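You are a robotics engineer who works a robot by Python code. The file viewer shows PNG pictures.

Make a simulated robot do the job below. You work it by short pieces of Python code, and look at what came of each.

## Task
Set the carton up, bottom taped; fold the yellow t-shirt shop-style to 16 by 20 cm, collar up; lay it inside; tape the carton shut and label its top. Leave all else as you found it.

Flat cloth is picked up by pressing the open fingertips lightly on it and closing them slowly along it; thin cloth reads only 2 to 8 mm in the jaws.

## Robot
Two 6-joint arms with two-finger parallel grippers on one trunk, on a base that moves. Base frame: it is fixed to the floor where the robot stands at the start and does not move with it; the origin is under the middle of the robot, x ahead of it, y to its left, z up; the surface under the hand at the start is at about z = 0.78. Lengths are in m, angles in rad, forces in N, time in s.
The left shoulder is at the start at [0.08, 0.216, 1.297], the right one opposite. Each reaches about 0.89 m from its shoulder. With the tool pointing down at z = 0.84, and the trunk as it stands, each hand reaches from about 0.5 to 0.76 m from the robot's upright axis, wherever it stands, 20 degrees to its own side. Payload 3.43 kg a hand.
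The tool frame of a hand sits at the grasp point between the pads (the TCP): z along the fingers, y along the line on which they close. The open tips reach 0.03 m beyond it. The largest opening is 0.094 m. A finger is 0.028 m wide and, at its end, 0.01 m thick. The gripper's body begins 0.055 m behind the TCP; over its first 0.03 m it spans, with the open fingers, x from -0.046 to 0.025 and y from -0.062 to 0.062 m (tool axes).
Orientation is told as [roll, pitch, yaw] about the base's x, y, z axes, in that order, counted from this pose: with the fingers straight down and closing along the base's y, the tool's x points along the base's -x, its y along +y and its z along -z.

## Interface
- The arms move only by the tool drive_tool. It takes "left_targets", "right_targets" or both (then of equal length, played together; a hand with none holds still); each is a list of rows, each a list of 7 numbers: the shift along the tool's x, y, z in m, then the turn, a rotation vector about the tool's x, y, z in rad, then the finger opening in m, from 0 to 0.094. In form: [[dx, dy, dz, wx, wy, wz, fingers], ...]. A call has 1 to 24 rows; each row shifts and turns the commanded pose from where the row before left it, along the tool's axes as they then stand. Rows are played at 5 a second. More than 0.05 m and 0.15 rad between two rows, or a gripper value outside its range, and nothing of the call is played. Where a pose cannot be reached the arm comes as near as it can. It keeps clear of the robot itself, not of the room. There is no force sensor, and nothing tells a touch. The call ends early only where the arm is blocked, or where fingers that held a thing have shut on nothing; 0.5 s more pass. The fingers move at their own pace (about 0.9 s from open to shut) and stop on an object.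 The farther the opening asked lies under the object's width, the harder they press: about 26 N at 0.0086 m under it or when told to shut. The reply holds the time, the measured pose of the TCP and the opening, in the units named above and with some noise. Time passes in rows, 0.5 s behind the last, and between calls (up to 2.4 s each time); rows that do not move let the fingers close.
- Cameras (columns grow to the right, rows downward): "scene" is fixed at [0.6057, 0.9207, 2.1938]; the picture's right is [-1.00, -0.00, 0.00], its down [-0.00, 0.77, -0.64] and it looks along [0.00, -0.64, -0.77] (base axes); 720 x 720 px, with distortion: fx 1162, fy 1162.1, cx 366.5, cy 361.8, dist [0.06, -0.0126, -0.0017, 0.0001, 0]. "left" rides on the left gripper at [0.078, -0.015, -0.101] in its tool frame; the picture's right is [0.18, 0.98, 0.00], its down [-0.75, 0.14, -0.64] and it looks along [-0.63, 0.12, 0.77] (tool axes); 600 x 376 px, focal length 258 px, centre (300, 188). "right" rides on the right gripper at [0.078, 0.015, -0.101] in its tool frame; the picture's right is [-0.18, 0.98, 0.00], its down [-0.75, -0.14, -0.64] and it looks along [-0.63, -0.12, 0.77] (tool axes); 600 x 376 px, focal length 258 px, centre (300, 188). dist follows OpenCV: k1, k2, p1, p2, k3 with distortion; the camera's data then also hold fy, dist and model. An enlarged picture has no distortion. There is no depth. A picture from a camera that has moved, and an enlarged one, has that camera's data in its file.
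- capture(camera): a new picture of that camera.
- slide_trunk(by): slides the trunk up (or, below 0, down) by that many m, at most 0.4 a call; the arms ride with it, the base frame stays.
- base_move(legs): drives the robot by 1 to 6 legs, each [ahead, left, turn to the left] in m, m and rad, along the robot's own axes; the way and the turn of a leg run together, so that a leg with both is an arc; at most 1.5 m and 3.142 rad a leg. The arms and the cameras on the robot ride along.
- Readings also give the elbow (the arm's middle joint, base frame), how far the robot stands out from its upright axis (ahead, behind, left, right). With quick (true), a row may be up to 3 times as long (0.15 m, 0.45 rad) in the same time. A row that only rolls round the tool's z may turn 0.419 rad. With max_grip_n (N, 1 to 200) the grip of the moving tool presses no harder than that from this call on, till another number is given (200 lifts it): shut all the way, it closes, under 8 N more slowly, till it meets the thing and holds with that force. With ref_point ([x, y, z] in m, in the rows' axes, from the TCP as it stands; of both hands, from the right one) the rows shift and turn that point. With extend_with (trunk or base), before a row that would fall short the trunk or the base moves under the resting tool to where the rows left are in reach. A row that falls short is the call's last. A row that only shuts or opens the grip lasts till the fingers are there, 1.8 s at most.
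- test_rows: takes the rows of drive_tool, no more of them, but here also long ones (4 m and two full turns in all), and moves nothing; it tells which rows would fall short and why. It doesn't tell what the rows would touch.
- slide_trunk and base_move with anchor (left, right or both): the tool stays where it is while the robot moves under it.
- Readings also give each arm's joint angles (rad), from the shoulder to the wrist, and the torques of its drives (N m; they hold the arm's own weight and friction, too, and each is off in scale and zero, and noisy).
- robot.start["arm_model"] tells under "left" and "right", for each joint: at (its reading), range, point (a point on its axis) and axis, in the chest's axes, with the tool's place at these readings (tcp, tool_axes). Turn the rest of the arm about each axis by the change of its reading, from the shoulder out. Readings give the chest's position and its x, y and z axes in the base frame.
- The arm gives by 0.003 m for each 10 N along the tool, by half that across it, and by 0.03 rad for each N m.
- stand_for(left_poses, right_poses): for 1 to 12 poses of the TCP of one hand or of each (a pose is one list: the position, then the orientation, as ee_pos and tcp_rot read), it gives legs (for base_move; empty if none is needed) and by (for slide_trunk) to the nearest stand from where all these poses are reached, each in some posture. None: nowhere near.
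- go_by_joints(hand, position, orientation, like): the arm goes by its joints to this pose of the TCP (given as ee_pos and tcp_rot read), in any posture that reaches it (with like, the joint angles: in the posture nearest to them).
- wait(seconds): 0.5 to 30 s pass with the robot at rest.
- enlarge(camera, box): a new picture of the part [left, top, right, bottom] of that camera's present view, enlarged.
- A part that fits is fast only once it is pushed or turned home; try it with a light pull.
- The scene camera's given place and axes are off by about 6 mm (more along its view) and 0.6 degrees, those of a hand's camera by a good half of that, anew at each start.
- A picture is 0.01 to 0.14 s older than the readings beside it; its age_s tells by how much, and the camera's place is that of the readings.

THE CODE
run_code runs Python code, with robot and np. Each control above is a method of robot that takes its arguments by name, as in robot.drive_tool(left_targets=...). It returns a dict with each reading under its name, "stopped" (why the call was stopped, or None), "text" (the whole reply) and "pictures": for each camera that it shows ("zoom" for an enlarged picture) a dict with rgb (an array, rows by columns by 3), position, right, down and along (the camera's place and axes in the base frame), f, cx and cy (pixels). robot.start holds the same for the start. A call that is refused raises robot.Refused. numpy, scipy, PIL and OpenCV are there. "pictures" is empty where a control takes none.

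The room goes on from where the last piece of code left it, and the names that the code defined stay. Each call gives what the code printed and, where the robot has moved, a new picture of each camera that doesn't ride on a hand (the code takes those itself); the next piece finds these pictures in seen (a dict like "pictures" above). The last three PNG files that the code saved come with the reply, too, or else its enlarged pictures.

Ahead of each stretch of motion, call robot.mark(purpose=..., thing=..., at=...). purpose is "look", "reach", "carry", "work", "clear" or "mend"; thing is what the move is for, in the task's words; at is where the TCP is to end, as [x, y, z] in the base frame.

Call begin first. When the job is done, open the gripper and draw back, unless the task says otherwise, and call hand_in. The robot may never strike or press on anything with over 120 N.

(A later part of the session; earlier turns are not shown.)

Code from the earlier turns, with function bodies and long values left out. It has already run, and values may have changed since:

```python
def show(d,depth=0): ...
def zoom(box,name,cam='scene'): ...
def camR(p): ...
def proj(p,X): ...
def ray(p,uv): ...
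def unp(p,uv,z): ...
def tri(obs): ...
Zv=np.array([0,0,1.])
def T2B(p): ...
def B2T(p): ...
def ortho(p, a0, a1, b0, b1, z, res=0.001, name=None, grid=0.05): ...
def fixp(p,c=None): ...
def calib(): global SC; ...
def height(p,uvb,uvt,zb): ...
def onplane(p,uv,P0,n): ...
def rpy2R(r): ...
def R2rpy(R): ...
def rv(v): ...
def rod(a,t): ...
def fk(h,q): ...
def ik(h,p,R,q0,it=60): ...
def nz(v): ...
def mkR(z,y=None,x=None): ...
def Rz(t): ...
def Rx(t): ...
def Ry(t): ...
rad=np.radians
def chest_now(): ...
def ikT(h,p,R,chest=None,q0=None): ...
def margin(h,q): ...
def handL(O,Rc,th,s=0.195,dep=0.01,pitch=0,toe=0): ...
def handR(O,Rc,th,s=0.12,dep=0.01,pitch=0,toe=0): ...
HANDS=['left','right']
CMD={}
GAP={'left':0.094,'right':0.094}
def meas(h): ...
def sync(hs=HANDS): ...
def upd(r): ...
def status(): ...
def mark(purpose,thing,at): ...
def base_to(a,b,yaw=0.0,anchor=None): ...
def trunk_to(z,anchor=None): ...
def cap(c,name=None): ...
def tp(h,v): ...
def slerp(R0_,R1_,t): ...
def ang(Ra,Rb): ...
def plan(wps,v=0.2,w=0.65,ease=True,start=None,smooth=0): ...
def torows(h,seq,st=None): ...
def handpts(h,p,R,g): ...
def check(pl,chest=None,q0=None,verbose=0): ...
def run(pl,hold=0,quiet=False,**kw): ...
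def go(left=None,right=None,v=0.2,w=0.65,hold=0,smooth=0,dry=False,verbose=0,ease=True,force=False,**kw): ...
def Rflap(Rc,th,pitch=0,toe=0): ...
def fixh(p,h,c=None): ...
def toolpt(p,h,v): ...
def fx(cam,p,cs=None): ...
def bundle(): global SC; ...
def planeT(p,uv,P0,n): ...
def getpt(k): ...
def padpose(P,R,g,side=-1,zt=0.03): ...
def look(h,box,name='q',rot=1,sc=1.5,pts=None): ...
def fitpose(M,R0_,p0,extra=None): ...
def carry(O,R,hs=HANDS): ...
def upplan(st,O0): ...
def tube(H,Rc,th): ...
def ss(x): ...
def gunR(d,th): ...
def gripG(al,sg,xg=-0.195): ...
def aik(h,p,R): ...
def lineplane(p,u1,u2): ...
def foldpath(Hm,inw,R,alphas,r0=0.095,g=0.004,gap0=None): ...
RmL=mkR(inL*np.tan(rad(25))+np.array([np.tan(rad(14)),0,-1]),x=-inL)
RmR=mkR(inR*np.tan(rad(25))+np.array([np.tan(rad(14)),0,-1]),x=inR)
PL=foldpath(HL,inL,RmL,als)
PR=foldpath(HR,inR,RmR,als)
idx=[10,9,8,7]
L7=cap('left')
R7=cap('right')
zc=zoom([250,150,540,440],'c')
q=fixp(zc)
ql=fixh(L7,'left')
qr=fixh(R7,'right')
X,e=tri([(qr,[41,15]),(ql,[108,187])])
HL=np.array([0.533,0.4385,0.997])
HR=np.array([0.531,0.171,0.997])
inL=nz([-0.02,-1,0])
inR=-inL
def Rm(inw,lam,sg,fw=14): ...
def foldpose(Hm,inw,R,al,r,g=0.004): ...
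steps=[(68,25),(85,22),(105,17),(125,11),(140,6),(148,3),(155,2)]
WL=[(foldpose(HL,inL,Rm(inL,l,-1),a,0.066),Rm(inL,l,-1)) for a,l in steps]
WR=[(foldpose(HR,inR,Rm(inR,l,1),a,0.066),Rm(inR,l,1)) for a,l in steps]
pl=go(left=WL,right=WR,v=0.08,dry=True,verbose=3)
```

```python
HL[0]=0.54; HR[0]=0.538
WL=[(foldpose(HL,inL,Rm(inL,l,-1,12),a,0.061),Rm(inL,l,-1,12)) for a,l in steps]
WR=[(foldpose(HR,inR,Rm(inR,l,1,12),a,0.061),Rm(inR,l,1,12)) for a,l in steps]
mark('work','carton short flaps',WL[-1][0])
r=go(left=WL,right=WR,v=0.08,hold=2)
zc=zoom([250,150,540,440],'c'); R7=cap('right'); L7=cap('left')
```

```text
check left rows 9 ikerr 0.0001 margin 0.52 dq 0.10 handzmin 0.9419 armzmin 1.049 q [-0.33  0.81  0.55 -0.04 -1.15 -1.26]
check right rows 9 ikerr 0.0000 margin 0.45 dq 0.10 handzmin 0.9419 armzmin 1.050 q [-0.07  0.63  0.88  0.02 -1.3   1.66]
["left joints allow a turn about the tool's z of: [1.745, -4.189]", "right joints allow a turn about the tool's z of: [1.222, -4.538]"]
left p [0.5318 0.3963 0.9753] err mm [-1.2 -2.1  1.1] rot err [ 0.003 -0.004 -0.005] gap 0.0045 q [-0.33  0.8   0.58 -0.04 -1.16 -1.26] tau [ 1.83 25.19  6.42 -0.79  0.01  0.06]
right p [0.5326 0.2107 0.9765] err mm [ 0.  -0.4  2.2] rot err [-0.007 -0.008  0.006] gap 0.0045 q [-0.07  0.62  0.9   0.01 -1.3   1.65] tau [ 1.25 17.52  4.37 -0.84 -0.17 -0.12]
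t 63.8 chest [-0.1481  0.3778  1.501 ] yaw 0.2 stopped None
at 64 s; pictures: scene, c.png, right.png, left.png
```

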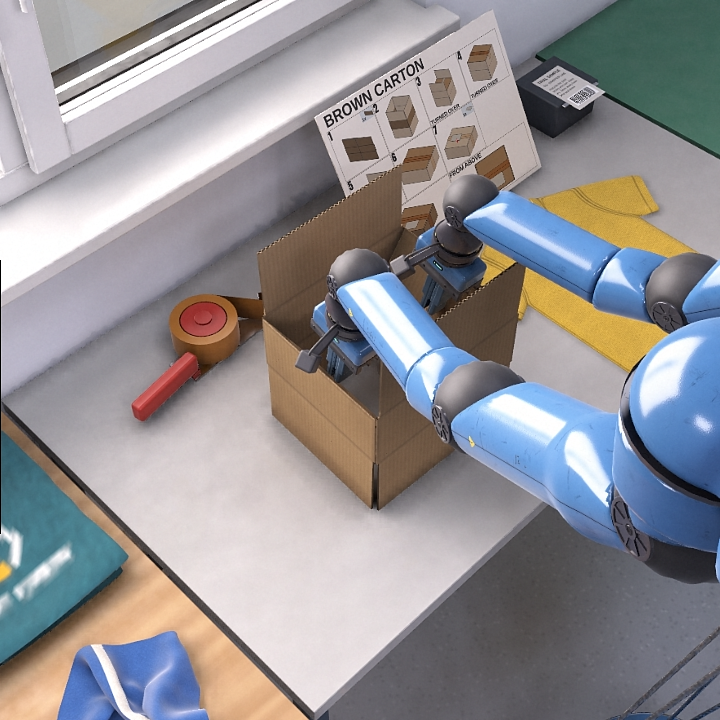

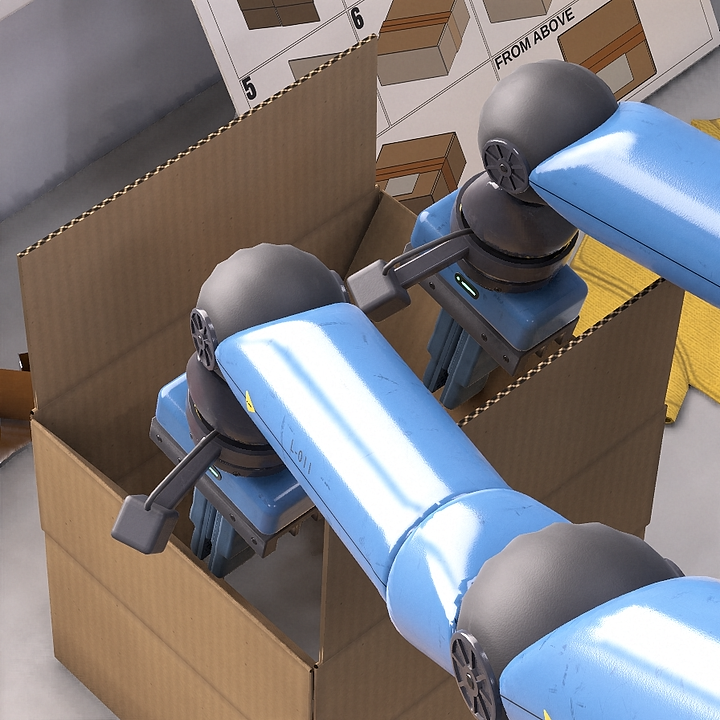

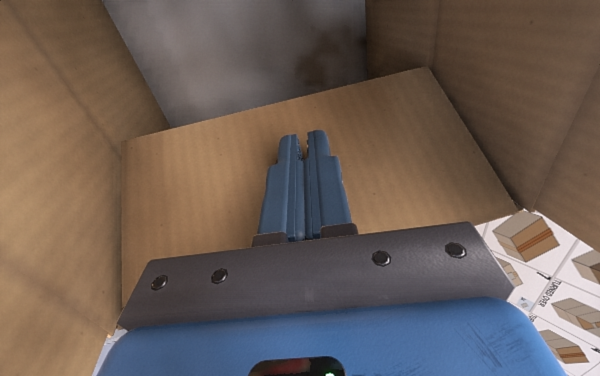

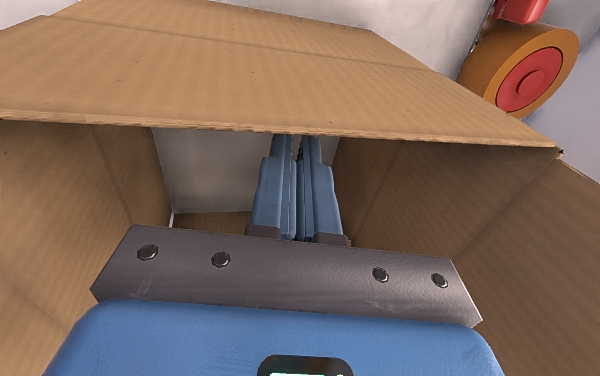

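```python
def flapangle(q,uv,Hm,inw,r=0.116):
    out=[]
    for u in uv:
        d=B2T(ray(q,u)[0]); o=B2T(q['position'])-Hm; o2=np.array([o@inw,o[2]]); d2=np.array([d@inw,d[2]])
        A=d2@d2;B=2*o2@d2;C=o2@o2-r*r; D=B*B-4*A*C
        out.append([round(float(np.degrees(np.arctan2(*(o2+t*d2)))),1) for t in ((-B-np.sqrt(D))/(2*A),(-B+np.sqrt(D))/(2*A))] if D>0 else None)
    return out
print(flapangle(fixh(R7,'right'),[[122,142],[429,67]],HR,inR))
mark('clear','carton short flaps',WL[0][0])
r=go(left=WL[-2::-1]+[(WL[0][0]+[0,0,0.02],WL[0][1])],right=WR[-2::-1]+[(WR[0][0]+[0,0,0.02],WR[0][1])],v=0.12)
zc=zoom([250,150,540,440],'c'); R7=cap('right'); L7=cap('left')
```

```text
[[65.6, 150.8], [65.3, 152.5]]
check left rows 6 ikerr 0.0001 margin 0.56 dq 0.13 handzmin 0.9479 armzmin 1.056 q [-0.22  0.69  1.03  0.38 -1.44 -1.41]
check right rows 6 ikerr 0.0000 margin 0.43 dq 0.13 handzmin 0.9479 armzmin 1.056 q [ 0.04  0.63  1.15  0.43 -1.57  1.55]
["left joints allow a turn about the tool's z of: [1.571, -4.363]", "right joints allow a turn about the tool's z of: [1.396, -4.538]"]
left p [0.5318 0.3805 1.0764] err mm [-1.4 -1.8  0.7] rot err [ 0.006 -0.002 -0.005] gap 0.0047 q [-0.23  0.69  1.05  0.37 -1.45 -1.41] tau [-0.08 27.42  6.86  0.57  0.41  0.03]
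right p [0.5324 0.2266 1.0777] err mm [-1.1 -0.7  2. ] rot err [-0.013 -0.007  0.003] gap 0.0047 q [ 0.04  0.62  1.17  0.42 -1.58  1.56] tau [-0.47 19.42  4.58  0.15  0.07 -0.22]
t 65.5 chest [-0.1479  0.3777  1.501 ] yaw 0.2 stopped None
at 65 s; pictures: scene, c.png, right.png, left.png
```

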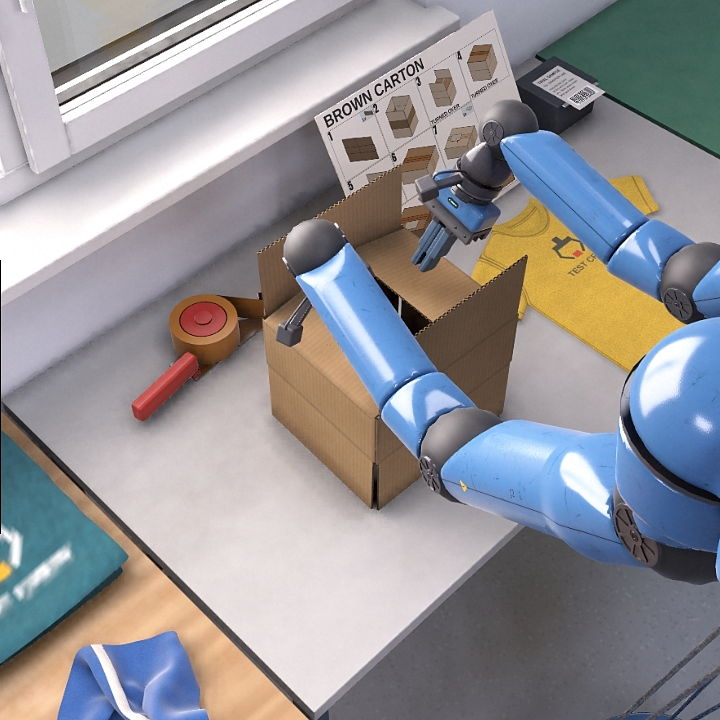

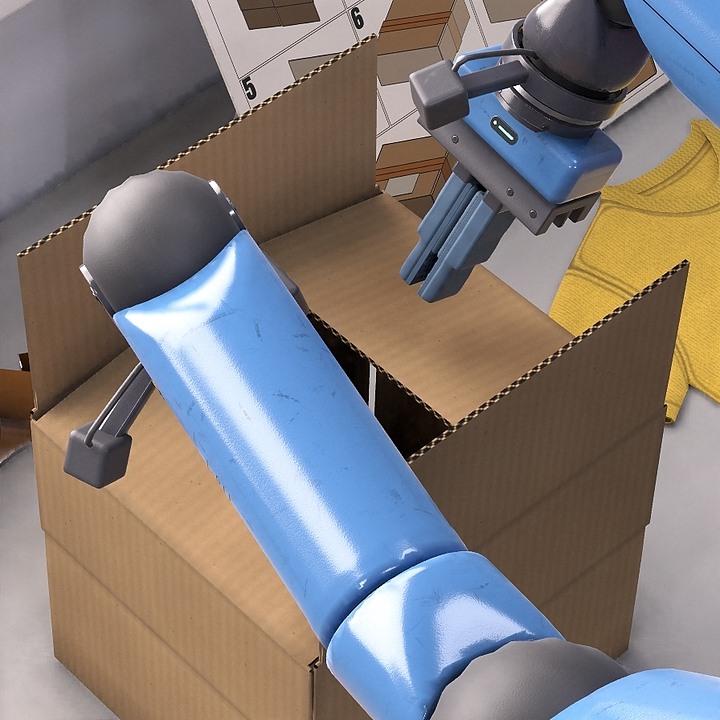

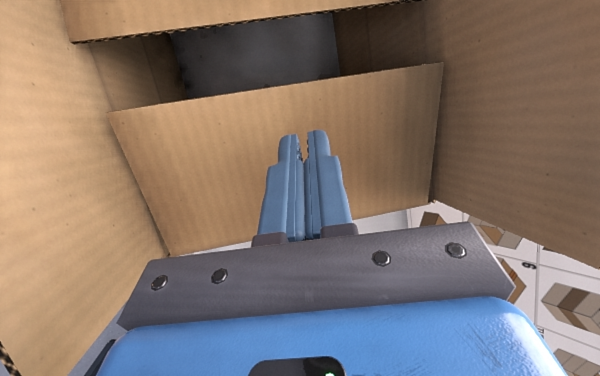

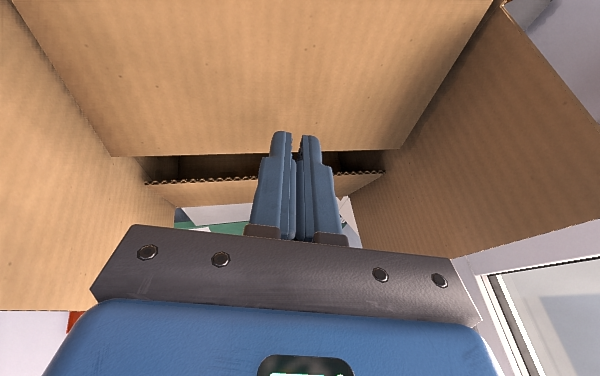

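```python
ql=fixh(L7,'left'); qr=fixh(R7,'right')
for nm,a,b in [('R near',[108,113],[146,181]),('R far',[443,62],[383,171]),('L near',[73,41],[110,155])]:
    X,e=tri([(qr,a),(ql,b)]); print(nm,B2T(X),np.round(e,4))
```

```text
R near [0.4242 0.2841 1.0181] [0.0005 0.0005]
R far [0.6493 0.2778 1.0173] [0.0017 0.0017]
L near [0.4178 0.3265 1.018 ] [0.0011 0.0011]
at 65 s; pictures: none, as the robot has not moved
```

```python
C0=np.array([0.5335,0.3045,0]); C1=np.array([0.437,0.515,0]); dpsi=rad(50-90.4)
dn=nz([np.tan(rad(4)),0,-1]); wn=np.array([0,-1.,0]); nn=np.cross(wn,dn)
Rg=mkR(dn*np.cos(rad(22))-wn*np.sin(rad(22)),y=nn)
Eg=np.array([0.4105,0.285,1.1175]); pg=Eg+0.016*Rg[:,2]
pr_,Rr_=CMD['right']; pl_,Rl_=CMD['left']
Rup_=Ry(-rad(9))@Rg
wr=[(np.array([0.50,0.23,1.155]),slerp(Rr_,Rup_,0.8),0.02),(np.array([0.425,0.255,1.172]),Rup_,0.04),(Eg-0.035*Rg[:,2],slerp(Rup_,Rg,0.6),0.04),(pg,Rg,0.025)]
RLw=mkR([0.75,-0.25,-0.65],x=[-0.3,1,0])
pLw=np.array([0.30,0.74,1.19])
wl=[(np.array([0.51,0.43,1.16]),slerp(Rl_,RLw,0.2),0.02),(np.array([0.43,0.56,1.19]),slerp(Rl_,RLw,0.5),0.04),(np.array([0.35,0.68,1.19]),slerp(Rl_,RLw,0.8),0.05),(pLw,RLw,0.06)]
plA=plan({'left':wl,'right':wr},v=[0.16,0.2,0.2,0.12],smooth=1); c=check(plA,verbose=3)
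def reloc(u):
    Rr=Rz(dpsi*u); return (C0+(C1-C0)*u+Rr@(pg-C0)+[0,0,0.003*min(1,4*u,4*(1-u))],Rr@Rg,0.0)
GAPb=dict(GAP); GAP['right']=0
plB=plan({'right':[reloc(u) for u in np.linspace(0,1,7)[1:]]},v=0.12,w=0.4,start={'right':(pg,Rg)}); GAP.update(GAPb)
c2=check(plB,q0={'right':c['right'][0]},verbose=4)
```

```text
left 0 [0.529 0.392 1.092] q [-0.21  0.66  1.14  0.37 -1.5  -1.39] e0.000 elb [0.18 0.54 1.24] wr [0.49 0.48 1.27]
   left 3 [0.501 0.445 1.16 ] q [-0.14  0.53  1.57  0.35 -1.69 -1.35] e0.000 elb [0.14 0.56 1.21] wr [0.43 0.52 1.34]
   left 6 [0.441 0.541 1.185] q [ 0.05  0.33  1.95  0.4  -1.78 -1.43] e0.000 elb [0.08 0.6  1.17] wr [0.35 0.61 1.35]
   left 9 [0.377 0.64  1.19 ] q [ 0.32  0.15  2.2   0.51 -1.76 -1.6 ] e0.000 elb [0.02 0.62 1.15] wr [0.26 0.7  1.34]
   left 12 [0.323 0.713 1.19 ] q [ 0.6   0.02  2.29  0.67 -1.72 -1.78] e0.000 elb [-0.03  0.62  1.14] wr [0.18 0.77 1.33]
   left 14 [0.3  0.74 1.19] q [ 0.73 -0.02  2.31  0.74 -1.7  -1.87] e0.000 elb [-0.05  0.61  1.14] wr [0.15 0.79 1.32]
check left rows 15 ikerr 0.0000 margin 0.22 dq 0.14 handzmin 1.0572 armzmin 1.157 q [ 0.73 -0.02  2.31  0.74 -1.7  -1.87]
   right 0 [0.527 0.228 1.091] q [ 0.04  0.61  1.23  0.43 -1.63  1.58] e0.000 elb [0.17 0.15 1.23] wr [0.49 0.14 1.27]
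   right 3 [0.492 0.233 1.153] q [ 0.02  0.56  1.53  0.41 -1.84  1.68] e0.000 elb [0.16 0.16 1.21] wr [0.45 0.15 1.34]
   right 6 [0.437 0.251 1.168] q [-0.02  0.44  1.79  0.41 -1.96  1.76] e0.000 elb [0.12 0.17 1.19] wr [0.39 0.17 1.35]
   right 9 [0.414 0.266 1.157] q [-0.06  0.4   1.82  0.41 -2.    1.81] e0.000 elb [0.11 0.17 1.18] wr [0.38 0.19 1.34]
   right 12 [0.41  0.282 1.124] q [-0.09  0.39  1.73  0.4  -1.95  1.83] e0.000 elb [0.1  0.18 1.18] wr [0.39 0.21 1.31]
   right 14 [0.412 0.291 1.103] q [-0.11  0.38  1.67  0.4  -1.91  1.83] e0.000 elb [0.1  0.18 1.18] wr [0.4  0.21 1.29]
check right rows 15 ikerr 0.0000 margin 0.01 dq 0.10 handzmin 1.0563 armzmin 1.156 q [-0.11  0.38  1.67  0.4  -1.91  1.83]
   right 0 [0.408 0.302 1.103] q [-0.13  0.37  1.68  0.39 -1.9   1.88] e0.000 elb [0.1  0.19 1.18] wr [0.39 0.23 1.29]
   right 4 [0.379 0.391 1.106] q [-0.36  0.32  1.77  0.28 -1.8   2.26] e0.000 elb [0.07 0.22 1.17] wr [0.35 0.32 1.3 ]
   right 8 [0.356 0.481 1.106] q [-0.59  0.35  1.72  0.13 -1.71  2.65] e0.000 elb [0.07 0.25 1.17] wr [0.31 0.42 1.3 ]
   right 12 [0.337 0.572 1.103] q [-0.8   0.46  1.54 -0.03 -1.61  3.  ] e0.008 elb [0.07 0.3  1.19] wr [0.28 0.52 1.29]
   right 13 [0.335 0.584 1.103] q [-0.82  0.48  1.51 -0.05 -1.6   3.  ] e0.022 elb [0.07 0.31 1.2 ] wr [0.28 0.53 1.29]
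check right rows 14 ikerr 0.0223 margin 0.00 dq 0.10 handzmin 1.0690 armzmin 1.171 q [-0.82  0.48  1.51 -0.05 -1.6   3.  ]
at 65 s; pictures: none, as the robot has not moved
```

```python
dn=nz([np.tan(rad(6)),0,-1]); nn=np.cross(wn,dn)
Rg=mkR(dn*np.cos(rad(8))-wn*np.sin(rad(8)),y=nn)
Eg=np.array([0.4095,0.345,1.1175]); pg=Eg+0.016*Rg[:,2]
Rup_=Ry(-rad(9))@slerp(Rg,Rl_,0.3)
wl=[(np.array([0.50,0.372,1.155]),slerp(Rl_,Rup_,0.5),0.02),(np.array([0.425,0.352,1.17]),Rup_,0.04),(Eg-0.035*Rg[:,2],slerp(Rup_,Rg,0.6),0.04),(pg,Rg,0.025)]
RRw=mkR([0.3,0.25,-1],x=[0,1,0])
pRw=np.array([0.40,0.13,1.18])
wr=[(np.array([0.52,0.19,1.15]),slerp(Rr_,RRw,0.3),0.02),(np.array([0.48,0.15,1.18]),slerp(Rr_,RRw,0.6),0.04),(np.array([0.44,0.135,1.18]),slerp(Rr_,RRw,0.8),0.05),(pRw,RRw,0.06)]
plA=plan({'left':wl,'right':wr},v=[0.16,0.16,0.12,0.1],smooth=1); c=check(plA,verbose=3)
GAPb=dict(GAP); GAP['left']=0
plB=plan({'left':[reloc(u) for u in np.linspace(0,1,7)[1:]]},v=0.12,w=0.4,start={'left':(pg,Rg)}); GAP.update(GAPb)
c2=check(plB,q0={'left':c['left'][0]},verbose=4)
```

```text
left 0 [0.526 0.38  1.093] q [-0.24  0.67  1.13  0.33 -1.51 -1.36] e0.000 elb [0.18 0.53 1.24] wr [0.49 0.46 1.28]
   left 3 [0.48  0.367 1.157] q [-0.37  0.61  1.48  0.08 -1.79 -1.21] e0.000 elb [0.15 0.51 1.23] wr [0.43 0.4  1.35]
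   left 6 [0.415 0.346 1.159] q [-0.53  0.55  1.61 -0.15 -1.98 -1.13] e0.000 elb [0.12 0.48 1.21] wr [0.37 0.34 1.36]
   left 9 [0.41  0.346 1.113] q [-0.55  0.57  1.43 -0.18 -1.96 -1.1 ] e0.000 elb [0.13 0.48 1.22] wr [0.39 0.32 1.32]
   left 10 [0.411 0.347 1.102] q [-0.54  0.57  1.39 -0.19 -1.94 -1.09] e0.000 elb [0.13 0.48 1.22] wr [0.39 0.32 1.3 ]
check left rows 11 ikerr 0.0000 margin 0.01 dq 0.12 handzmin 1.0579 armzmin 1.159 q [-0.54  0.57  1.39 -0.19 -1.94 -1.09]
   right 0 [0.531 0.219 1.092] q [ 0.05  0.62  1.21  0.43 -1.63  1.57] e0.000 elb [0.17 0.15 1.23] wr [0.49 0.14 1.27]
   right 3 [0.509 0.18  1.156] q [ 0.1   0.6   1.47  0.39 -1.84  1.59] e0.000 elb [0.17 0.14 1.22] wr [0.46 0.11 1.34]
   right 6 [0.458 0.142 1.18 ] q [ 0.17  0.5   1.74  0.36 -1.99  1.56] e0.000 elb [0.14 0.13 1.2 ] wr [0.41 0.08 1.37]
   right 9 [0.409 0.131 1.18 ] q [ 0.19  0.39  1.94  0.33 -2.01  1.55] e0.021 elb [0.1  0.13 1.18] wr [0.35 0.08 1.37]
   right 10 [0.4  0.13 1.18] q [ 0.2   0.37  1.98  0.33 -2.01  1.54] e0.026 elb [0.09 0.13 1.18] wr [0.34 0.08 1.37]
check right rows 11 ikerr 0.0258 margin 0.00 dq 0.09 handzmin 1.0568 armzmin 1.157 q [ 0.2   0.37  1.98  0.33 -2.01  1.54]
   left 0 [0.409 0.359 1.102] q [-0.53  0.55  1.43 -0.19 -1.95 -1.14] e0.000 elb [0.12 0.48 1.21] wr [0.39 0.33 1.3 ]
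   left 4 [0.391 0.451 1.105] q [-0.37  0.38  1.71 -0.17 -2.   -1.53] e0.000 elb [0.09 0.53 1.18] wr [0.36 0.43 1.31]
   left 8 [0.379 0.545 1.105] q [-0.16  0.28  1.87 -0.11 -2.01 -1.95] e0.000 elb [0.06 0.57 1.16] wr [0.35 0.53 1.31]
   left 12 [0.372 0.627 1.102] q [ 0.06  0.24  1.92 -0.03 -1.99 -2.35] e0.000 elb [0.05 0.6  1.16] wr [0.34 0.62 1.3 ]
check left rows 13 ikerr 0.0006 margin 0.00 dq 0.11 handzmin 1.0692 armzmin 1.178 q [ 0.06  0.24  1.92 -0.03 -1.99 -2.35]
at 65 s; pictures: none, as the robot has not moved
```

```python
RRw=mkR([0.42,0.27,-1],x=[0,1,0]); pRw=np.array([0.46,0.12,1.18])
wr=[(np.array([0.525,0.195,1.15]),slerp(Rr_,RRw,0.4),0.02),(np.array([0.495,0.15,1.18]),slerp(Rr_,RRw,0.7),0.04),(np.array([0.475,0.13,1.18]),slerp(Rr_,RRw,0.9),0.05),(pRw,RRw,0.06)]
wl[2]=(wl[2][0],slerp(Rup_,Rg,0.4),0.04)
plA=plan({'left':wl,'right':wr},v=[0.16,0.16,0.12,0.1],smooth=1)
plA['left'].append((pg,Rg,0.0)); plA['right'].append(plA['right'][-1])
c=check(plA); assert max(x[1] for x in c.values())<0.002
mark('reach','carton near flap',pg)
r=run(plA); L7=cap('left')
```

```text
check left rows 11 ikerr 0.0000 margin 0.04 dq 0.12 handzmin 1.0587 armzmin 1.160 q [-0.54  0.57  1.39 -0.19 -1.94 -1.09]
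check right rows 11 ikerr 0.0001 margin 0.11 dq 0.10 handzmin 1.0575 armzmin 1.157 q [ 0.2   0.45  1.81  0.34 -1.9   1.49]
["left joints allow a turn about the tool's z of: [1.92, -4.014]", "right joints allow a turn about the tool's z of: [1.396, -4.363]"]
left p [0.4091 0.3457 1.101 ] err mm [-2.  -1.5 -0.7] rot err [ 0.006  0.001 -0.004] gap 0.0072 q [-0.55  0.57  1.39 -0.19 -1.94 -1.09] tau [ 0.16 25.52  7.35 -0.28  0.3   0.03]
right p [0.4589 0.1208 1.182 ] err mm [-1.1  0.8  2. ] rot err [-0.011 -0.005 -0.002] gap 0.0607 q [ 0.2   0.44  1.82  0.32 -1.9   1.49] tau [-0.55 15.82  4.71 -0.04  0.22 -0.1 ]
t 68.6 chest [-0.1476  0.3777  1.501 ] yaw 0.2 stopped None
at 69 s; pictures: scene, left.png
```

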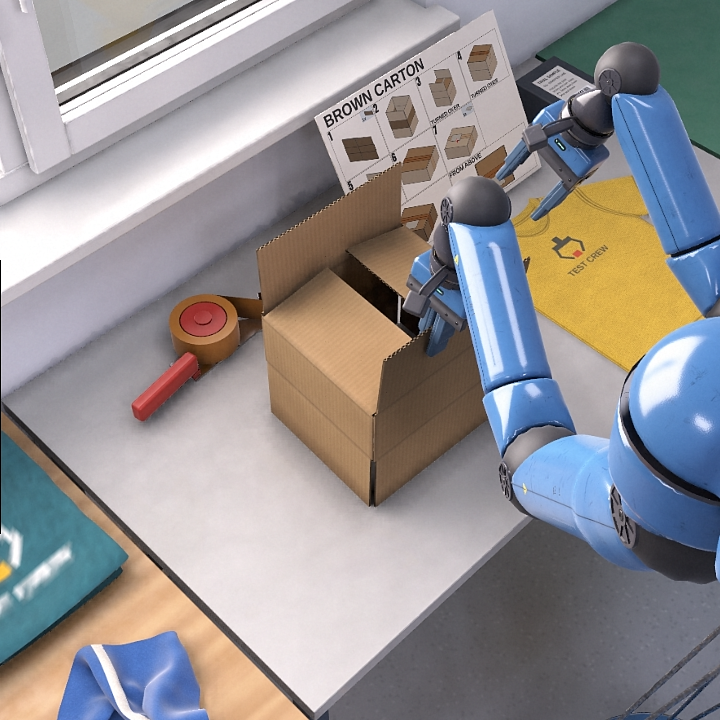

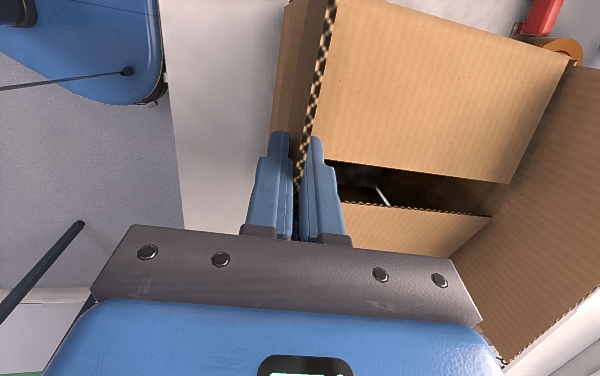

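```python
Hn=np.array([0.4215,0.345,1.0]); C0=np.array([0.537,0.3045,0])
def reloc(u):
    B=Ry(-rad(4)*min(1,3*u)); p=Hn+B@(pg-Hn); Rr=Rz(dpsi*u)
    return (C0+(C1-C0)*u+Rr@(p-C0)+[0,0,0.003*min(1,4*u,4*(1-u))],Rr@B@Rg,0.0)
mark('carry','carton',reloc(1)[0])
r=go(left=[reloc(u) for u in np.linspace(0,1,7)[1:]],v=0.11,w=0.4)
L7=cap('left')
```

```text
check left rows 15 ikerr 0.0000 margin 0.04 dq 0.10 handzmin 1.0679 armzmin 1.176 q [ 0.1   0.19  1.98  0.03 -1.95 -2.36]
["left joints allow a turn about the tool's z of: [0.524, -5.236]"]
left p [0.3621 0.6324 1.1015] err mm [-1.3 -1.2  0.7] rot err [ 0.013 -0.004 -0.003] gap 0.0074 q [ 0.09  0.19  1.99  0.02 -1.95 -2.36] tau [-0.93 15.39  6.98  0.29  0.36  0.1 ]
right p [0.4588 0.121  1.1821] err mm [-1.2  1.   2.1] rot err [-0.011 -0.005 -0.002] gap 0.0607 q [ 0.2   0.44  1.82  0.32 -1.9   1.49] tau [-0.77 15.75  4.06 -0.04  0.15 -0.07]
t 72.1 chest [-0.1477  0.3778  1.5011] yaw 0.2 stopped None
at 72 s; pictures: scene, left.png
```

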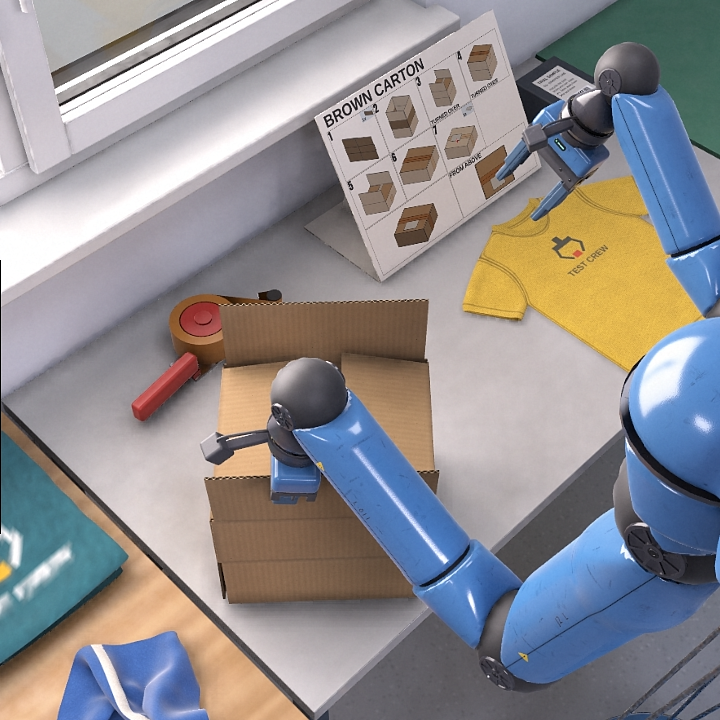

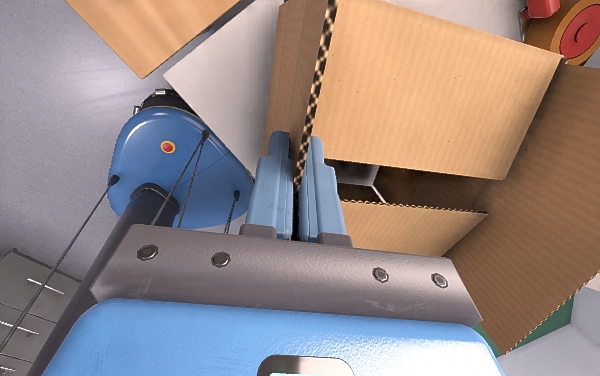

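```python
zc=zoom([170,290,490,610],'c'); q=fixp(zc)
zd=zoom([195,500,305,610],'d')
```

```text
at 72 s; pictures: c.png, d.png
```

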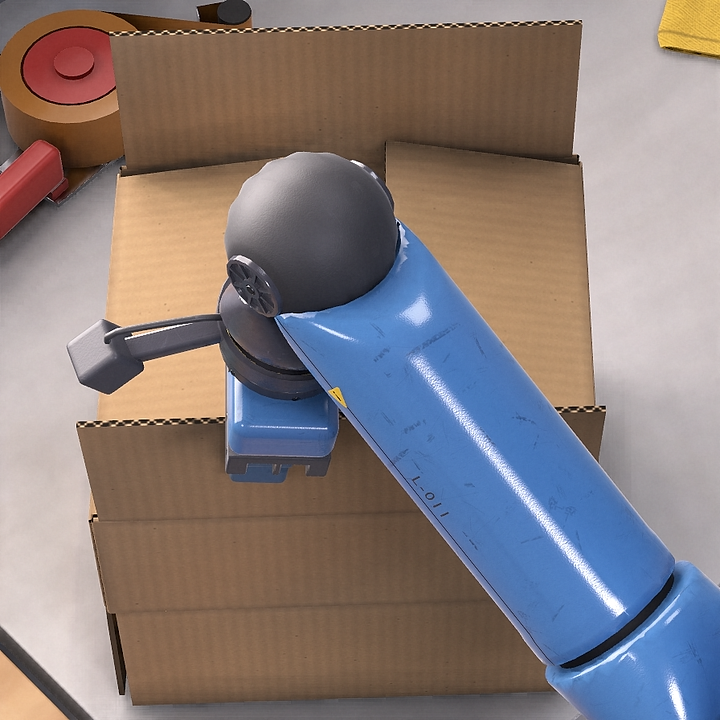

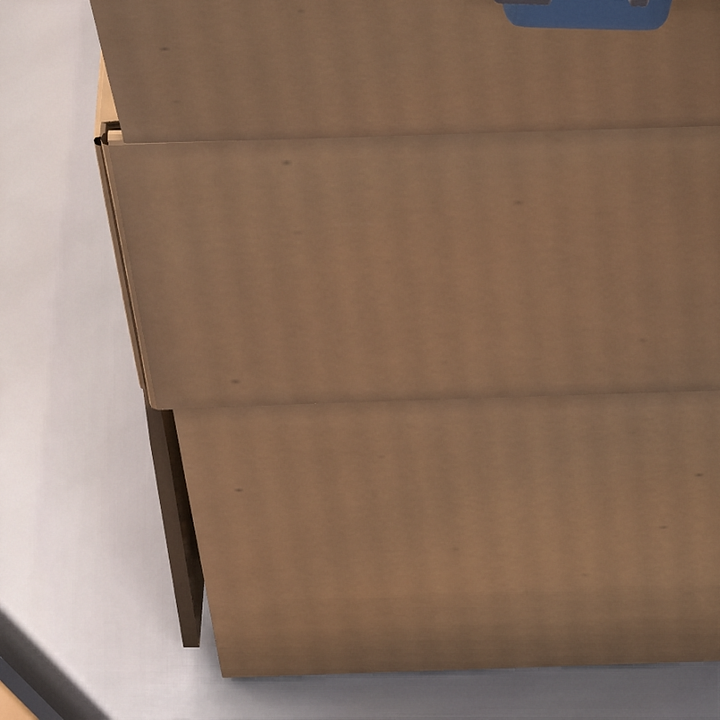

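```python
K=B2T(unp(q,[[119,172],[578,160],[92,518]],1.0005)); print(K)
dseam=nz(K[0]-K[1]); print(np.degrees(np.arctan2(dseam[1],dseam[0])),np.linalg.norm(K[0]-K[1]),np.linalg.norm(K[0]-K[2]),np.degrees(np.arccos(nz(K[2]-K[0])@-dseam)))
Cc=(K[1]+K[2])/2; print(Cc)
p,R=CMD['left']
yawS=rad(48)
# waiting pose in the robot frame, carried along by the base
RLw=mkR([0.42,-0.3,-1],x=[0,1,0]); pLw=np.array([0.37,0.62,1.185])
mark('clear','carton',pLw)
GAP['left']=0.04
pl={'left':[(p,R,0.04)]+plan({'left':[(p+[-0.006,0.004,0.06],slerp(R,RLw,0.25),0.04),(pLw,slerp(R,RLw,0.8),0.03)]},v=0.14)['left']}
c=check(pl); assert c['left'][1]<0.003
r=run(pl)
```

```text
[[0.6181 0.5324 1.0005]
 [0.438  0.3263 1.0005]
 [0.4382 0.6942 1.0005]]
48.85356537306238 0.2736523787378334 0.24195120026853867 90.83045539832726
[0.4381 0.5103 1.0005]
check left rows 8 ikerr 0.0416 margin 0.00 dq 0.12 handzmin 1.0644 armzmin 1.176 q [ 0.19  0.28  2.12  0.33 -2.01 -1.74]
Traceback (most recent call last):
  File "code70", line 11, in <module>
    c=check(pl); assert c['left'][1]<0.003
                        ^^^^^^^^^^^^^^^^^^
AssertionError
at 72 s; pictures: none, as the robot has not moved
```

```python
RLw=mkR([0.7,-0.3,-1],x=[0,1,0]); pLw=np.array([0.38,0.62,1.18])
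pl={'left':[(p,R,0.05)]+plan({'left':[(p+[-0.004,0.002,0.056],slerp(R,RLw,0.4),0.05),(pLw,slerp(R,RLw,0.85),0.04)]},v=0.14)['left']}
c=check(pl,verbose=1); assert c['left'][1]<0.003
r=run(pl)
yawS=rad(48.8); hv=np.array([np.cos(yawS),np.sin(yawS),0]); lv=np.cross(Zv,hv)
BS=Cc-0.50*hv+0.025*lv; print(BS)
g_=np.array([0.797,0.495,0])-BS; print('gun in robot frame',g_@hv,g_@lv,np.hypot(g_@hv-0.08,g_@lv+0.216),'cable a',BS[0]+0.04*np.cos(yawS)+0.145*np.sin(yawS))
```

```text
left 0 [0.363 0.634 1.101] q [ 0.1   0.19  1.98  0.03 -1.95 -2.36] e0.000 elb [0.04 0.6  1.15] wr [0.32 0.63 1.3 ]
   left 1 [0.363 0.634 1.111] q [ 0.12  0.19  2.    0.06 -1.96 -2.31] e0.000 elb [0.04 0.61 1.15] wr [0.31 0.64 1.31]
   left 2 [0.361 0.635 1.131] q [ 0.15  0.2   2.06  0.13 -1.98 -2.22] e0.000 elb [0.04 0.61 1.15] wr [0.3  0.65 1.33]
   left 3 [0.36  0.635 1.15 ] q [ 0.18  0.2   2.12  0.19 -2.   -2.12] e0.000 elb [0.04 0.61 1.15] wr [0.29 0.66 1.34]
   left 4 [0.364 0.632 1.162] q [ 0.19  0.2   2.14  0.25 -1.97 -2.02] e0.000 elb [0.04 0.61 1.15] wr [0.29 0.66 1.35]
   left 5 [0.37  0.627 1.169] q [ 0.2   0.2   2.15  0.29 -1.93 -1.92] e0.000 elb [0.04 0.62 1.15] wr [0.28 0.67 1.35]
   left 6 [0.377 0.622 1.176] q [ 0.2   0.19  2.17  0.33 -1.88 -1.82] e0.000 elb [0.03 0.62 1.15] wr [0.28 0.67 1.35]
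   left 7 [0.38 0.62 1.18] q [ 0.2   0.19  2.17  0.34 -1.85 -1.77] e0.000 elb [0.03 0.61 1.15] wr [0.28 0.67 1.35]
check left rows 8 ikerr 0.0000 margin 0.01 dq 0.10 handzmin 1.0635 armzmin 1.176 q [ 0.2   0.19  2.17  0.34 -1.85 -1.77]
["left joints allow a turn about the tool's z of: [1.222, -4.712]"]
left p [0.3783 0.6177 1.181 ] err mm [-1.7 -2.3  1. ] rot err [-0.001  0.    -0.001] gap 0.0412 q [ 0.2   0.18  2.18  0.34 -1.86 -1.76] tau [ 0.02 14.05  6.62  0.3   0.59  0.05]
right p [0.4585 0.121  1.1823] err mm [-1.5  1.   2.3] rot err [-0.011 -0.005 -0.002] gap 0.0607 q [ 0.2   0.44  1.82  0.32 -1.9   1.49] tau [-0.79 15.56  4.13 -0.03  0.22 -0.23]
t 74.5 chest [-0.1481  0.3777  1.5011] yaw 0.2 stopped None
[0.0899 0.1505 1.0005]
gun in robot frame 0.7249140952636153 -0.30510682832059044 0.6510408720833453 cable a 0.22538753971871434
at 74 s; pictures: scene
```

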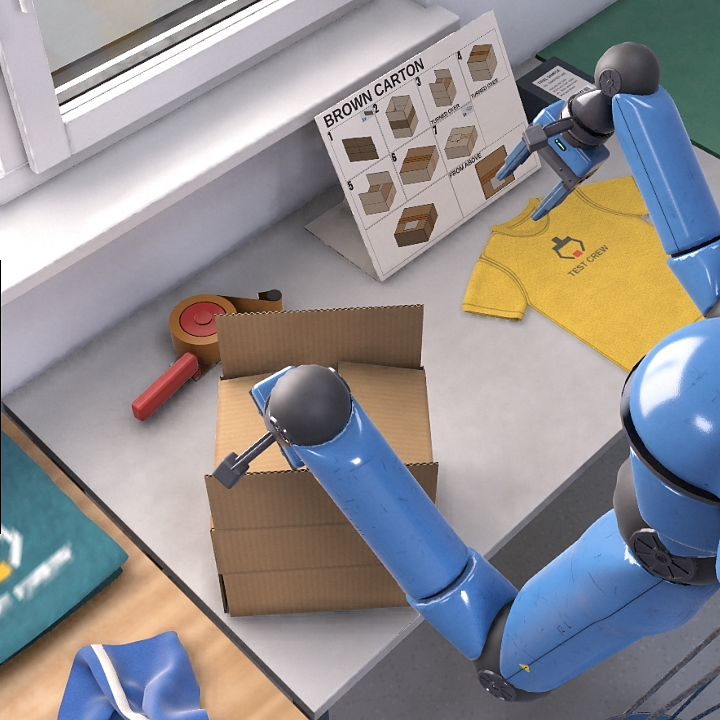

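```python
zc=zoom([170,300,490,620],'c'); q=fixp(zc)
Sc=fixp(seen['scene'])
print('table left edge',B2T(unp(Sc,[[313,712],[180,579],[3,402]],0.7815)),'front',B2T(unp(Sc,[[500,548],[600,459]],0.7815)))
```

```text
table left edge [[0.2505 0.7059 0.7815]
 [0.5176 0.7135 0.7815]
 [0.9506 0.7239 0.7815]] front [[0.2507 0.357  0.7815]
 [0.2531 0.1362 0.7815]]
at 74 s; pictures: c.png
```

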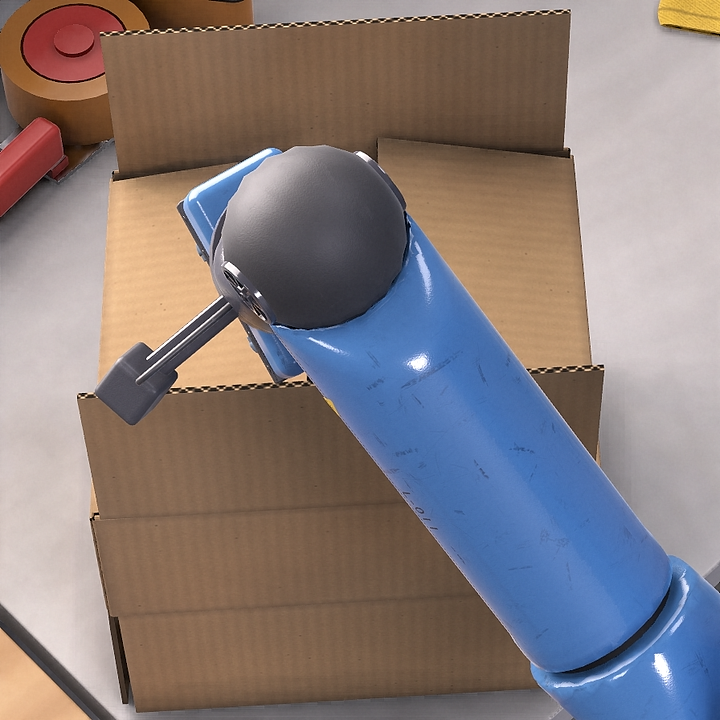

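```python
K=B2T(unp(q,[[111,178],[572,154],[93,516]],1.0005)); print(K, 'feet',B2T(unp(q,[[138,712],[124,703]],0.7815)))
dseam=nz(K[0]-K[1]); print(np.degrees(np.arctan2(dseam[1],dseam[0])),np.linalg.norm(K[0]-K[1]),np.linalg.norm(K[0]-K[2]),np.degrees(np.arccos(nz(K[2]-K[0])@-dseam)))
Cc=(K[1]+K[2])/2; print(Cc)
yawS=rad(49.5); hv=np.array([np.cos(yawS),np.sin(yawS),0]); lv=np.cross(Zv,hv)
BS=np.array([0.088,0.165,0])
g_=np.array([0.797,0.495,0])-BS; print('carton in robot frame',(Cc-BS)@hv,(Cc-BS)@lv,'gun',g_@hv,g_@lv,np.hypot(g_@hv-0.08,g_@lv+0.216))
mark('reach','carton long flaps',BS+0.52*hv+0.24*lv+[0,0,1.18])
r=base_to(BS[0],BS[1],yawS)
```

```text
[[0.6041 0.5496 1.0005]
 [0.4313 0.338  1.0005]
 [0.4277 0.7018 1.0005]] feet [[0.425  0.698  0.7815]
 [0.4354 0.7004 0.7815]]
50.767624795387505 0.2730898739830318 0.2329672255827301 91.56662724948391
[0.4295 0.5199 1.0005]
carton in robot frame 0.49168158459006794 -0.02920700467897538 gun 0.7113926349141104 -0.32480997366146136 0.6406998281504305
left p [0.2498 0.7166 1.1813] err mm [0. 0. 0.] rot err [0. 0. 0.] gap 0.0412 q [ 0.2   0.18  2.18  0.34 -1.86 -1.76] tau [-0.59 15.21  6.25  0.41  0.5   0.1 ]
right p [0.6787 0.453  1.1832] err mm [0. 0. 0.] rot err [0. 0. 0.] gap 0.0607 q [ 0.2   0.44  1.82  0.32 -1.9   1.49] tau [-0.78 15.43  4.4  -0.03  0.19 -0.09]
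t 77.2 chest [0.0877 0.1611 1.5011] yaw 49.4 stopped None
at 77 s; pictures: scene
```

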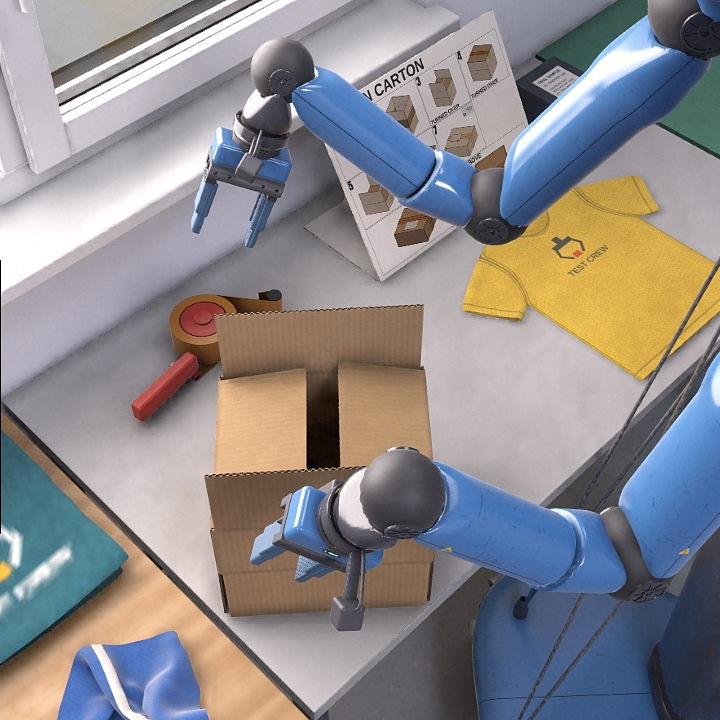

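```python
zc=zoom([170,300,490,620],'c'); q=fixp(zc); R8=cap('right'); L8=cap('left')
```

```text
at 77 s; pictures: c.png, right.png, left.png
```

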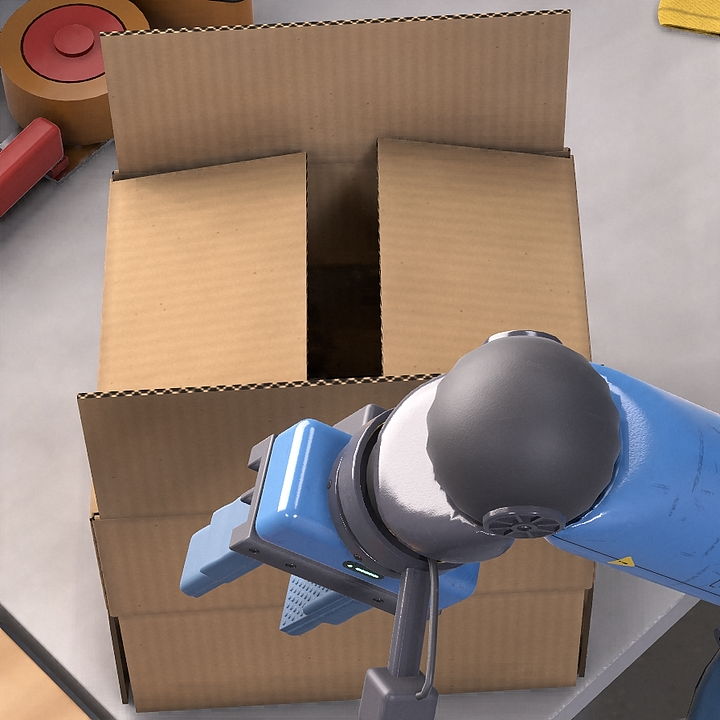

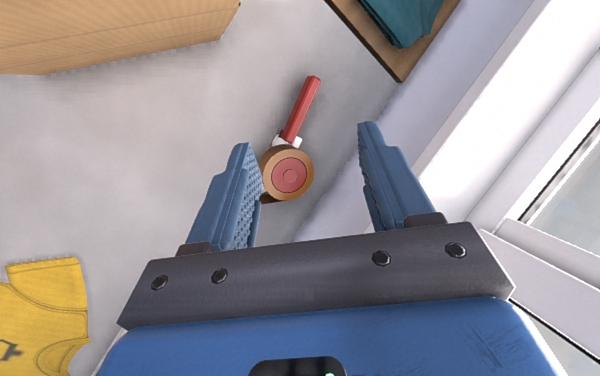

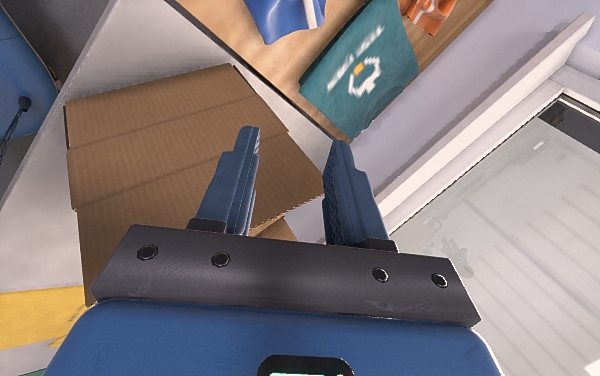

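```python
ql=fixh(L8,'left')
X,e=tri([(q,[93,517]),(ql,[288,131])]); print(B2T(X),e)
X,e=tri([(q,[138,712]),(ql,[230,64])]); print(B2T(X),e)
def setW(C,yaw):
    global WC0,WR_,hv,lv
    WC0=np.array([C[0],C[1],0]); WR_=Rz(yaw); hv=WR_[:,0]; lv=WR_[:,1]
def W(x,y,z): return WC0+WR_@np.array([x,y,z])
def Wd(x,y,z): return WR_@np.array([x,y,z],float)
def toW(p): return (np.array(p)-WC0)@WR_
setW(Cc,rad(50.8))
print('tops',toW(B2T(unp(q,[[78,395],[430,376],[101,33],[570,11]],1.1175))))
print('hinges',toW(K), 'feet',toW(B2T(unp(q,[[138,712],[575,686]],0.7815))))
print('minor edges',toW(B2T(unp(q,[[306,152],[378,139],[307,378],[383,374]],1.018))))
def Rw(side,lam,fw):   # side +1: hand on the left, leaning inward to the right; camera on the left
    return mkR(Wd(np.tan(rad(fw)),-side*np.tan(rad(lam)),-1),x=lv)
HLm=W(0,0.1185,1.0); HRm=W(0,-0.1185,1.0)
RL1=Rw(1,35,14); RRh=Rw(-1,14,2)
als=rad(np.array([-12,0,15,30,48]))
PL=foldpath(HLm,-lv,RL1,als,r0=0.097)
tipH=W(0,-0.04,0.9985)
pHold=tipH-0.03*RRh[:,2]
pl_,Rl_=CMD['left']; pr_,Rr_=CMD['right']
wl=[(W(0.0,0.225,1.15),slerp(Rl_,RL1,0.7),0.004),(PL[0],RL1,0.004),(PL[0],RL1,0.004)]
wr=[(W(0.03,-0.10,1.18),slerp(Rr_,Rw(-1,14,14),0.9),0.055),(W(0,-0.055,1.10),Rw(-1,14,8),0.055),(pHold,RRh,0.055)]
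plA=plan({'left':wl,'right':wr},v=[0.18,0.15,0.1],smooth=1); c=check(plA,verbose=2)
for x in plA['right']: print(np.round(toW(x[0]+0.03*x[1][:,2]),3),end='')
```

```text
[0.4295 0.7012 0.9962] [np.float64(0.0003400602429795861), np.float64(0.00034006024297950364)]
[0.4285 0.6956 0.7779] [np.float64(0.0019725441351924017), np.float64(0.0019725441351923843)]
tops [[ 0.1353  0.1196  1.1175]
 [-0.0401  0.1201  1.1175]
 [ 0.1277 -0.1247  1.1175]
 [-0.1349 -0.1236  1.1175]]
hinges [[ 0.1333 -0.1165  1.0005]
 [-0.1398 -0.1164  1.0005]
 [ 0.1398  0.1164  1.0005]] feet [[ 0.1352  0.1161  0.7815]
 [-0.1265  0.1167  0.7815]]
minor edges [[ 0.0177 -0.114   1.018 ]
 [-0.0249 -0.1211  1.018 ]
 [ 0.0228  0.0471  1.018 ]
 [-0.0188  0.0473  1.018 ]]
   left 0 [0.251 0.709 1.177] q [ 0.2   0.18  2.18  0.36 -1.87 -1.74] e0.000 elb [0.02 0.45 1.15] wr [0.15 0.67 1.35]
   left 2 [0.253 0.687 1.164] q [ 0.21  0.16  2.15  0.47 -1.93 -1.66] e0.000 elb [0.02 0.45 1.15] wr [0.15 0.67 1.34]
   left 4 [0.257 0.664 1.15 ] q [ 0.21  0.15  2.11  0.58 -1.96 -1.57] e0.000 elb [0.02 0.44 1.15] wr [0.15 0.68 1.32]
   left 6 [0.277 0.64  1.128] q [ 0.16  0.11  2.06  0.62 -1.91 -1.51] e0.000 elb [0.02 0.43 1.15] wr [0.16 0.67 1.3 ]
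   left 8 [0.293 0.624 1.11 ] q [ 0.12  0.1   2.01  0.65 -1.86 -1.47] e0.000 elb [0.02 0.42 1.14] wr [0.18 0.66 1.27]
   left 10 [0.295 0.622 1.109] q [ 0.11  0.09  2.01  0.64 -1.85 -1.47] e0.000 elb [0.02 0.42 1.14] wr [0.18 0.66 1.27]
   left 12 [0.295 0.622 1.109] q [ 0.11  0.09  2.01  0.64 -1.85 -1.47] e0.000 elb [0.02 0.42 1.14] wr [0.18 0.66 1.27]
check left rows 13 ikerr 0.0000 margin 0.05 dq 0.06 handzmin 1.0740 armzmin 1.162 q [ 0.11  0.09  2.01  0.64 -1.85 -1.47]
   right 0 [0.658 0.457 1.183] q [ 0.16  0.42  1.87  0.31 -1.92  1.52] e0.000 elb [0.44 0.2  1.19] wr [0.64 0.37 1.37]
   right 2 [0.596 0.468 1.181] q [ 0.05  0.37  1.96  0.28 -2.01  1.64] e0.000 elb [0.42 0.2  1.18] wr [0.59 0.39 1.37]
   right 4 [0.534 0.478 1.175] q [-0.08  0.32  2.03  0.25 -2.01  1.75] e0.020 elb [0.39 0.2  1.17] wr [0.54 0.41 1.37]
   right 6 [0.497 0.483 1.137] q [-0.16  0.26  1.99  0.23 -2.01  1.81] e0.003 elb [0.37 0.19 1.16] wr [0.51 0.42 1.33]
   right 8 [0.473 0.486 1.093] q [-0.21  0.21  1.91  0.23 -1.94  1.85] e0.000 elb [0.36 0.18 1.16] wr [0.5  0.43 1.29]
   right 10 [0.468 0.488 1.055] q [-0.22  0.2   1.81  0.24 -1.88  1.84] e0.000 elb [0.35 0.18 1.15] wr [0.5  0.45 1.25]
   right 12 [0.466 0.489 1.028] q [-0.22  0.2   1.72  0.24 -1.83  1.84] e0.000 elb [0.35 0.18 1.15] wr [0.5  0.45 1.23]
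check right rows 13 ikerr 0.0200 margin 0.00 dq 0.07 handzmin 0.9938 armzmin 1.102 q [-0.22  0.2   1.72  0.24 -1.83  1.84]
[ 0.107 -0.21   1.156][ 0.091 -0.185  1.155][ 0.074 -0.155  1.154][ 0.057 -0.126  1.153][ 0.041 -0.1    1.147][ 0.029 -0.082  1.131][ 0.019 -0.069  1.108][ 0.011 -0.057  1.085][ 0.005 -0.049  1.064][ 0.003 -0.045  1.045][ 0.002 -0.043  1.026][ 0.001 -0.041  1.01 ][ 0.    -0.04   0.999]
at 77 s; pictures: none, as the robot has not moved
```

```python
HLm[2]=HRm[2]=0.999
PL=foldpath(HLm,-lv,RL1,als,r0=0.097)
pHold=W(-0.002,-0.04,0.996)-0.03*RRh[:,2]
wl=[(W(0.0,0.225,1.15),slerp(Rl_,RL1,0.7),0.004),(PL[0],RL1,0.004),(PL[0],RL1,0.004)]
wr=[(W(0.035,-0.10,1.175),Rw(-1,14,21),0.055),(W(0.002,-0.055,1.10),Rw(-1,14,10),0.055),(pHold,RRh,0.055)]
plA=plan({'left':wl,'right':wr},v=[0.18,0.15,0.1],smooth=1); c=check(plA); assert max(x[1] for x in c.values())<0.002
mark('reach','carton short flaps',pHold)
r=run(plA)
mark('work','carton left long flap',PL[-1])
r=go(left=[(p,RL1) for p in PL[1:]],v=0.07)
zc=zoom([170,300,490,620],'c'); R8=cap('right'); L8=cap('left')
```

```text
check left rows 13 ikerr 0.0000 margin 0.05 dq 0.06 handzmin 1.0730 armzmin 1.161 q [ 0.11  0.09  2.01  0.64 -1.85 -1.47]
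check right rows 13 ikerr 0.0000 margin 0.05 dq 0.07 handzmin 0.9913 armzmin 1.099 q [-0.22  0.19  1.72  0.24 -1.82  1.84]
["left joints allow a turn about the tool's z of: [1.396, -4.363]", "right joints allow a turn about the tool's z of: [1.047, -4.712]"]
left p [0.2959 0.6223 1.1075] err mm [ 0.8  0.5 -0.1] rot err [0.002 0.002 0.003] gap 0.0041 q [ 0.12  0.09  2.01  0.64 -1.85 -1.47] tau [-0.23 12.54  7.32  0.59  0.35  0.03]
right p [0.4656 0.4869 1.0249] err mm [ 1.4 -0.8 -0.2] rot err [ 0.001 -0.005  0.001] gap 0.0545 q [-0.22  0.19  1.72  0.24 -1.82  1.84] tau [-0.95 10.99  4.16 -0.04 -0.37 -0.15]
t 80.9 chest [0.09   0.1613 1.5011] yaw 49.4 stopped None
check left rows 8 ikerr 0.0001 margin 0.16 dq 0.04 handzmin 1.0461 armzmin 1.134 q [-0.13  0.07  1.94  0.56 -1.66 -1.34]
["left joints allow a turn about the tool's z of: [1.571, -4.189]"]
left p [0.3643 0.5659 1.0809] err mm [0.1 0.5 0.1] rot err [0.004 0.003 0.003] gap 0.0041 q [-0.13  0.07  1.95  0.55 -1.66 -1.34] tau [-3.36 13.81  7.79  1.2   0.47  0.14]
right p [0.4658 0.486  1.0254] err mm [ 1.5 -1.7  0.3] rot err [-0.001 -0.008 -0.001] gap 0.0545 q [-0.22  0.19  1.73  0.23 -1.82  1.84] tau [-1.7  11.73  3.87  0.47  0.06 -0.25]
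t 82.9 chest [0.0895 0.1609 1.5011] yaw 49.4 stopped None
at 83 s; pictures: scene, c.png, right.png, left.png
```

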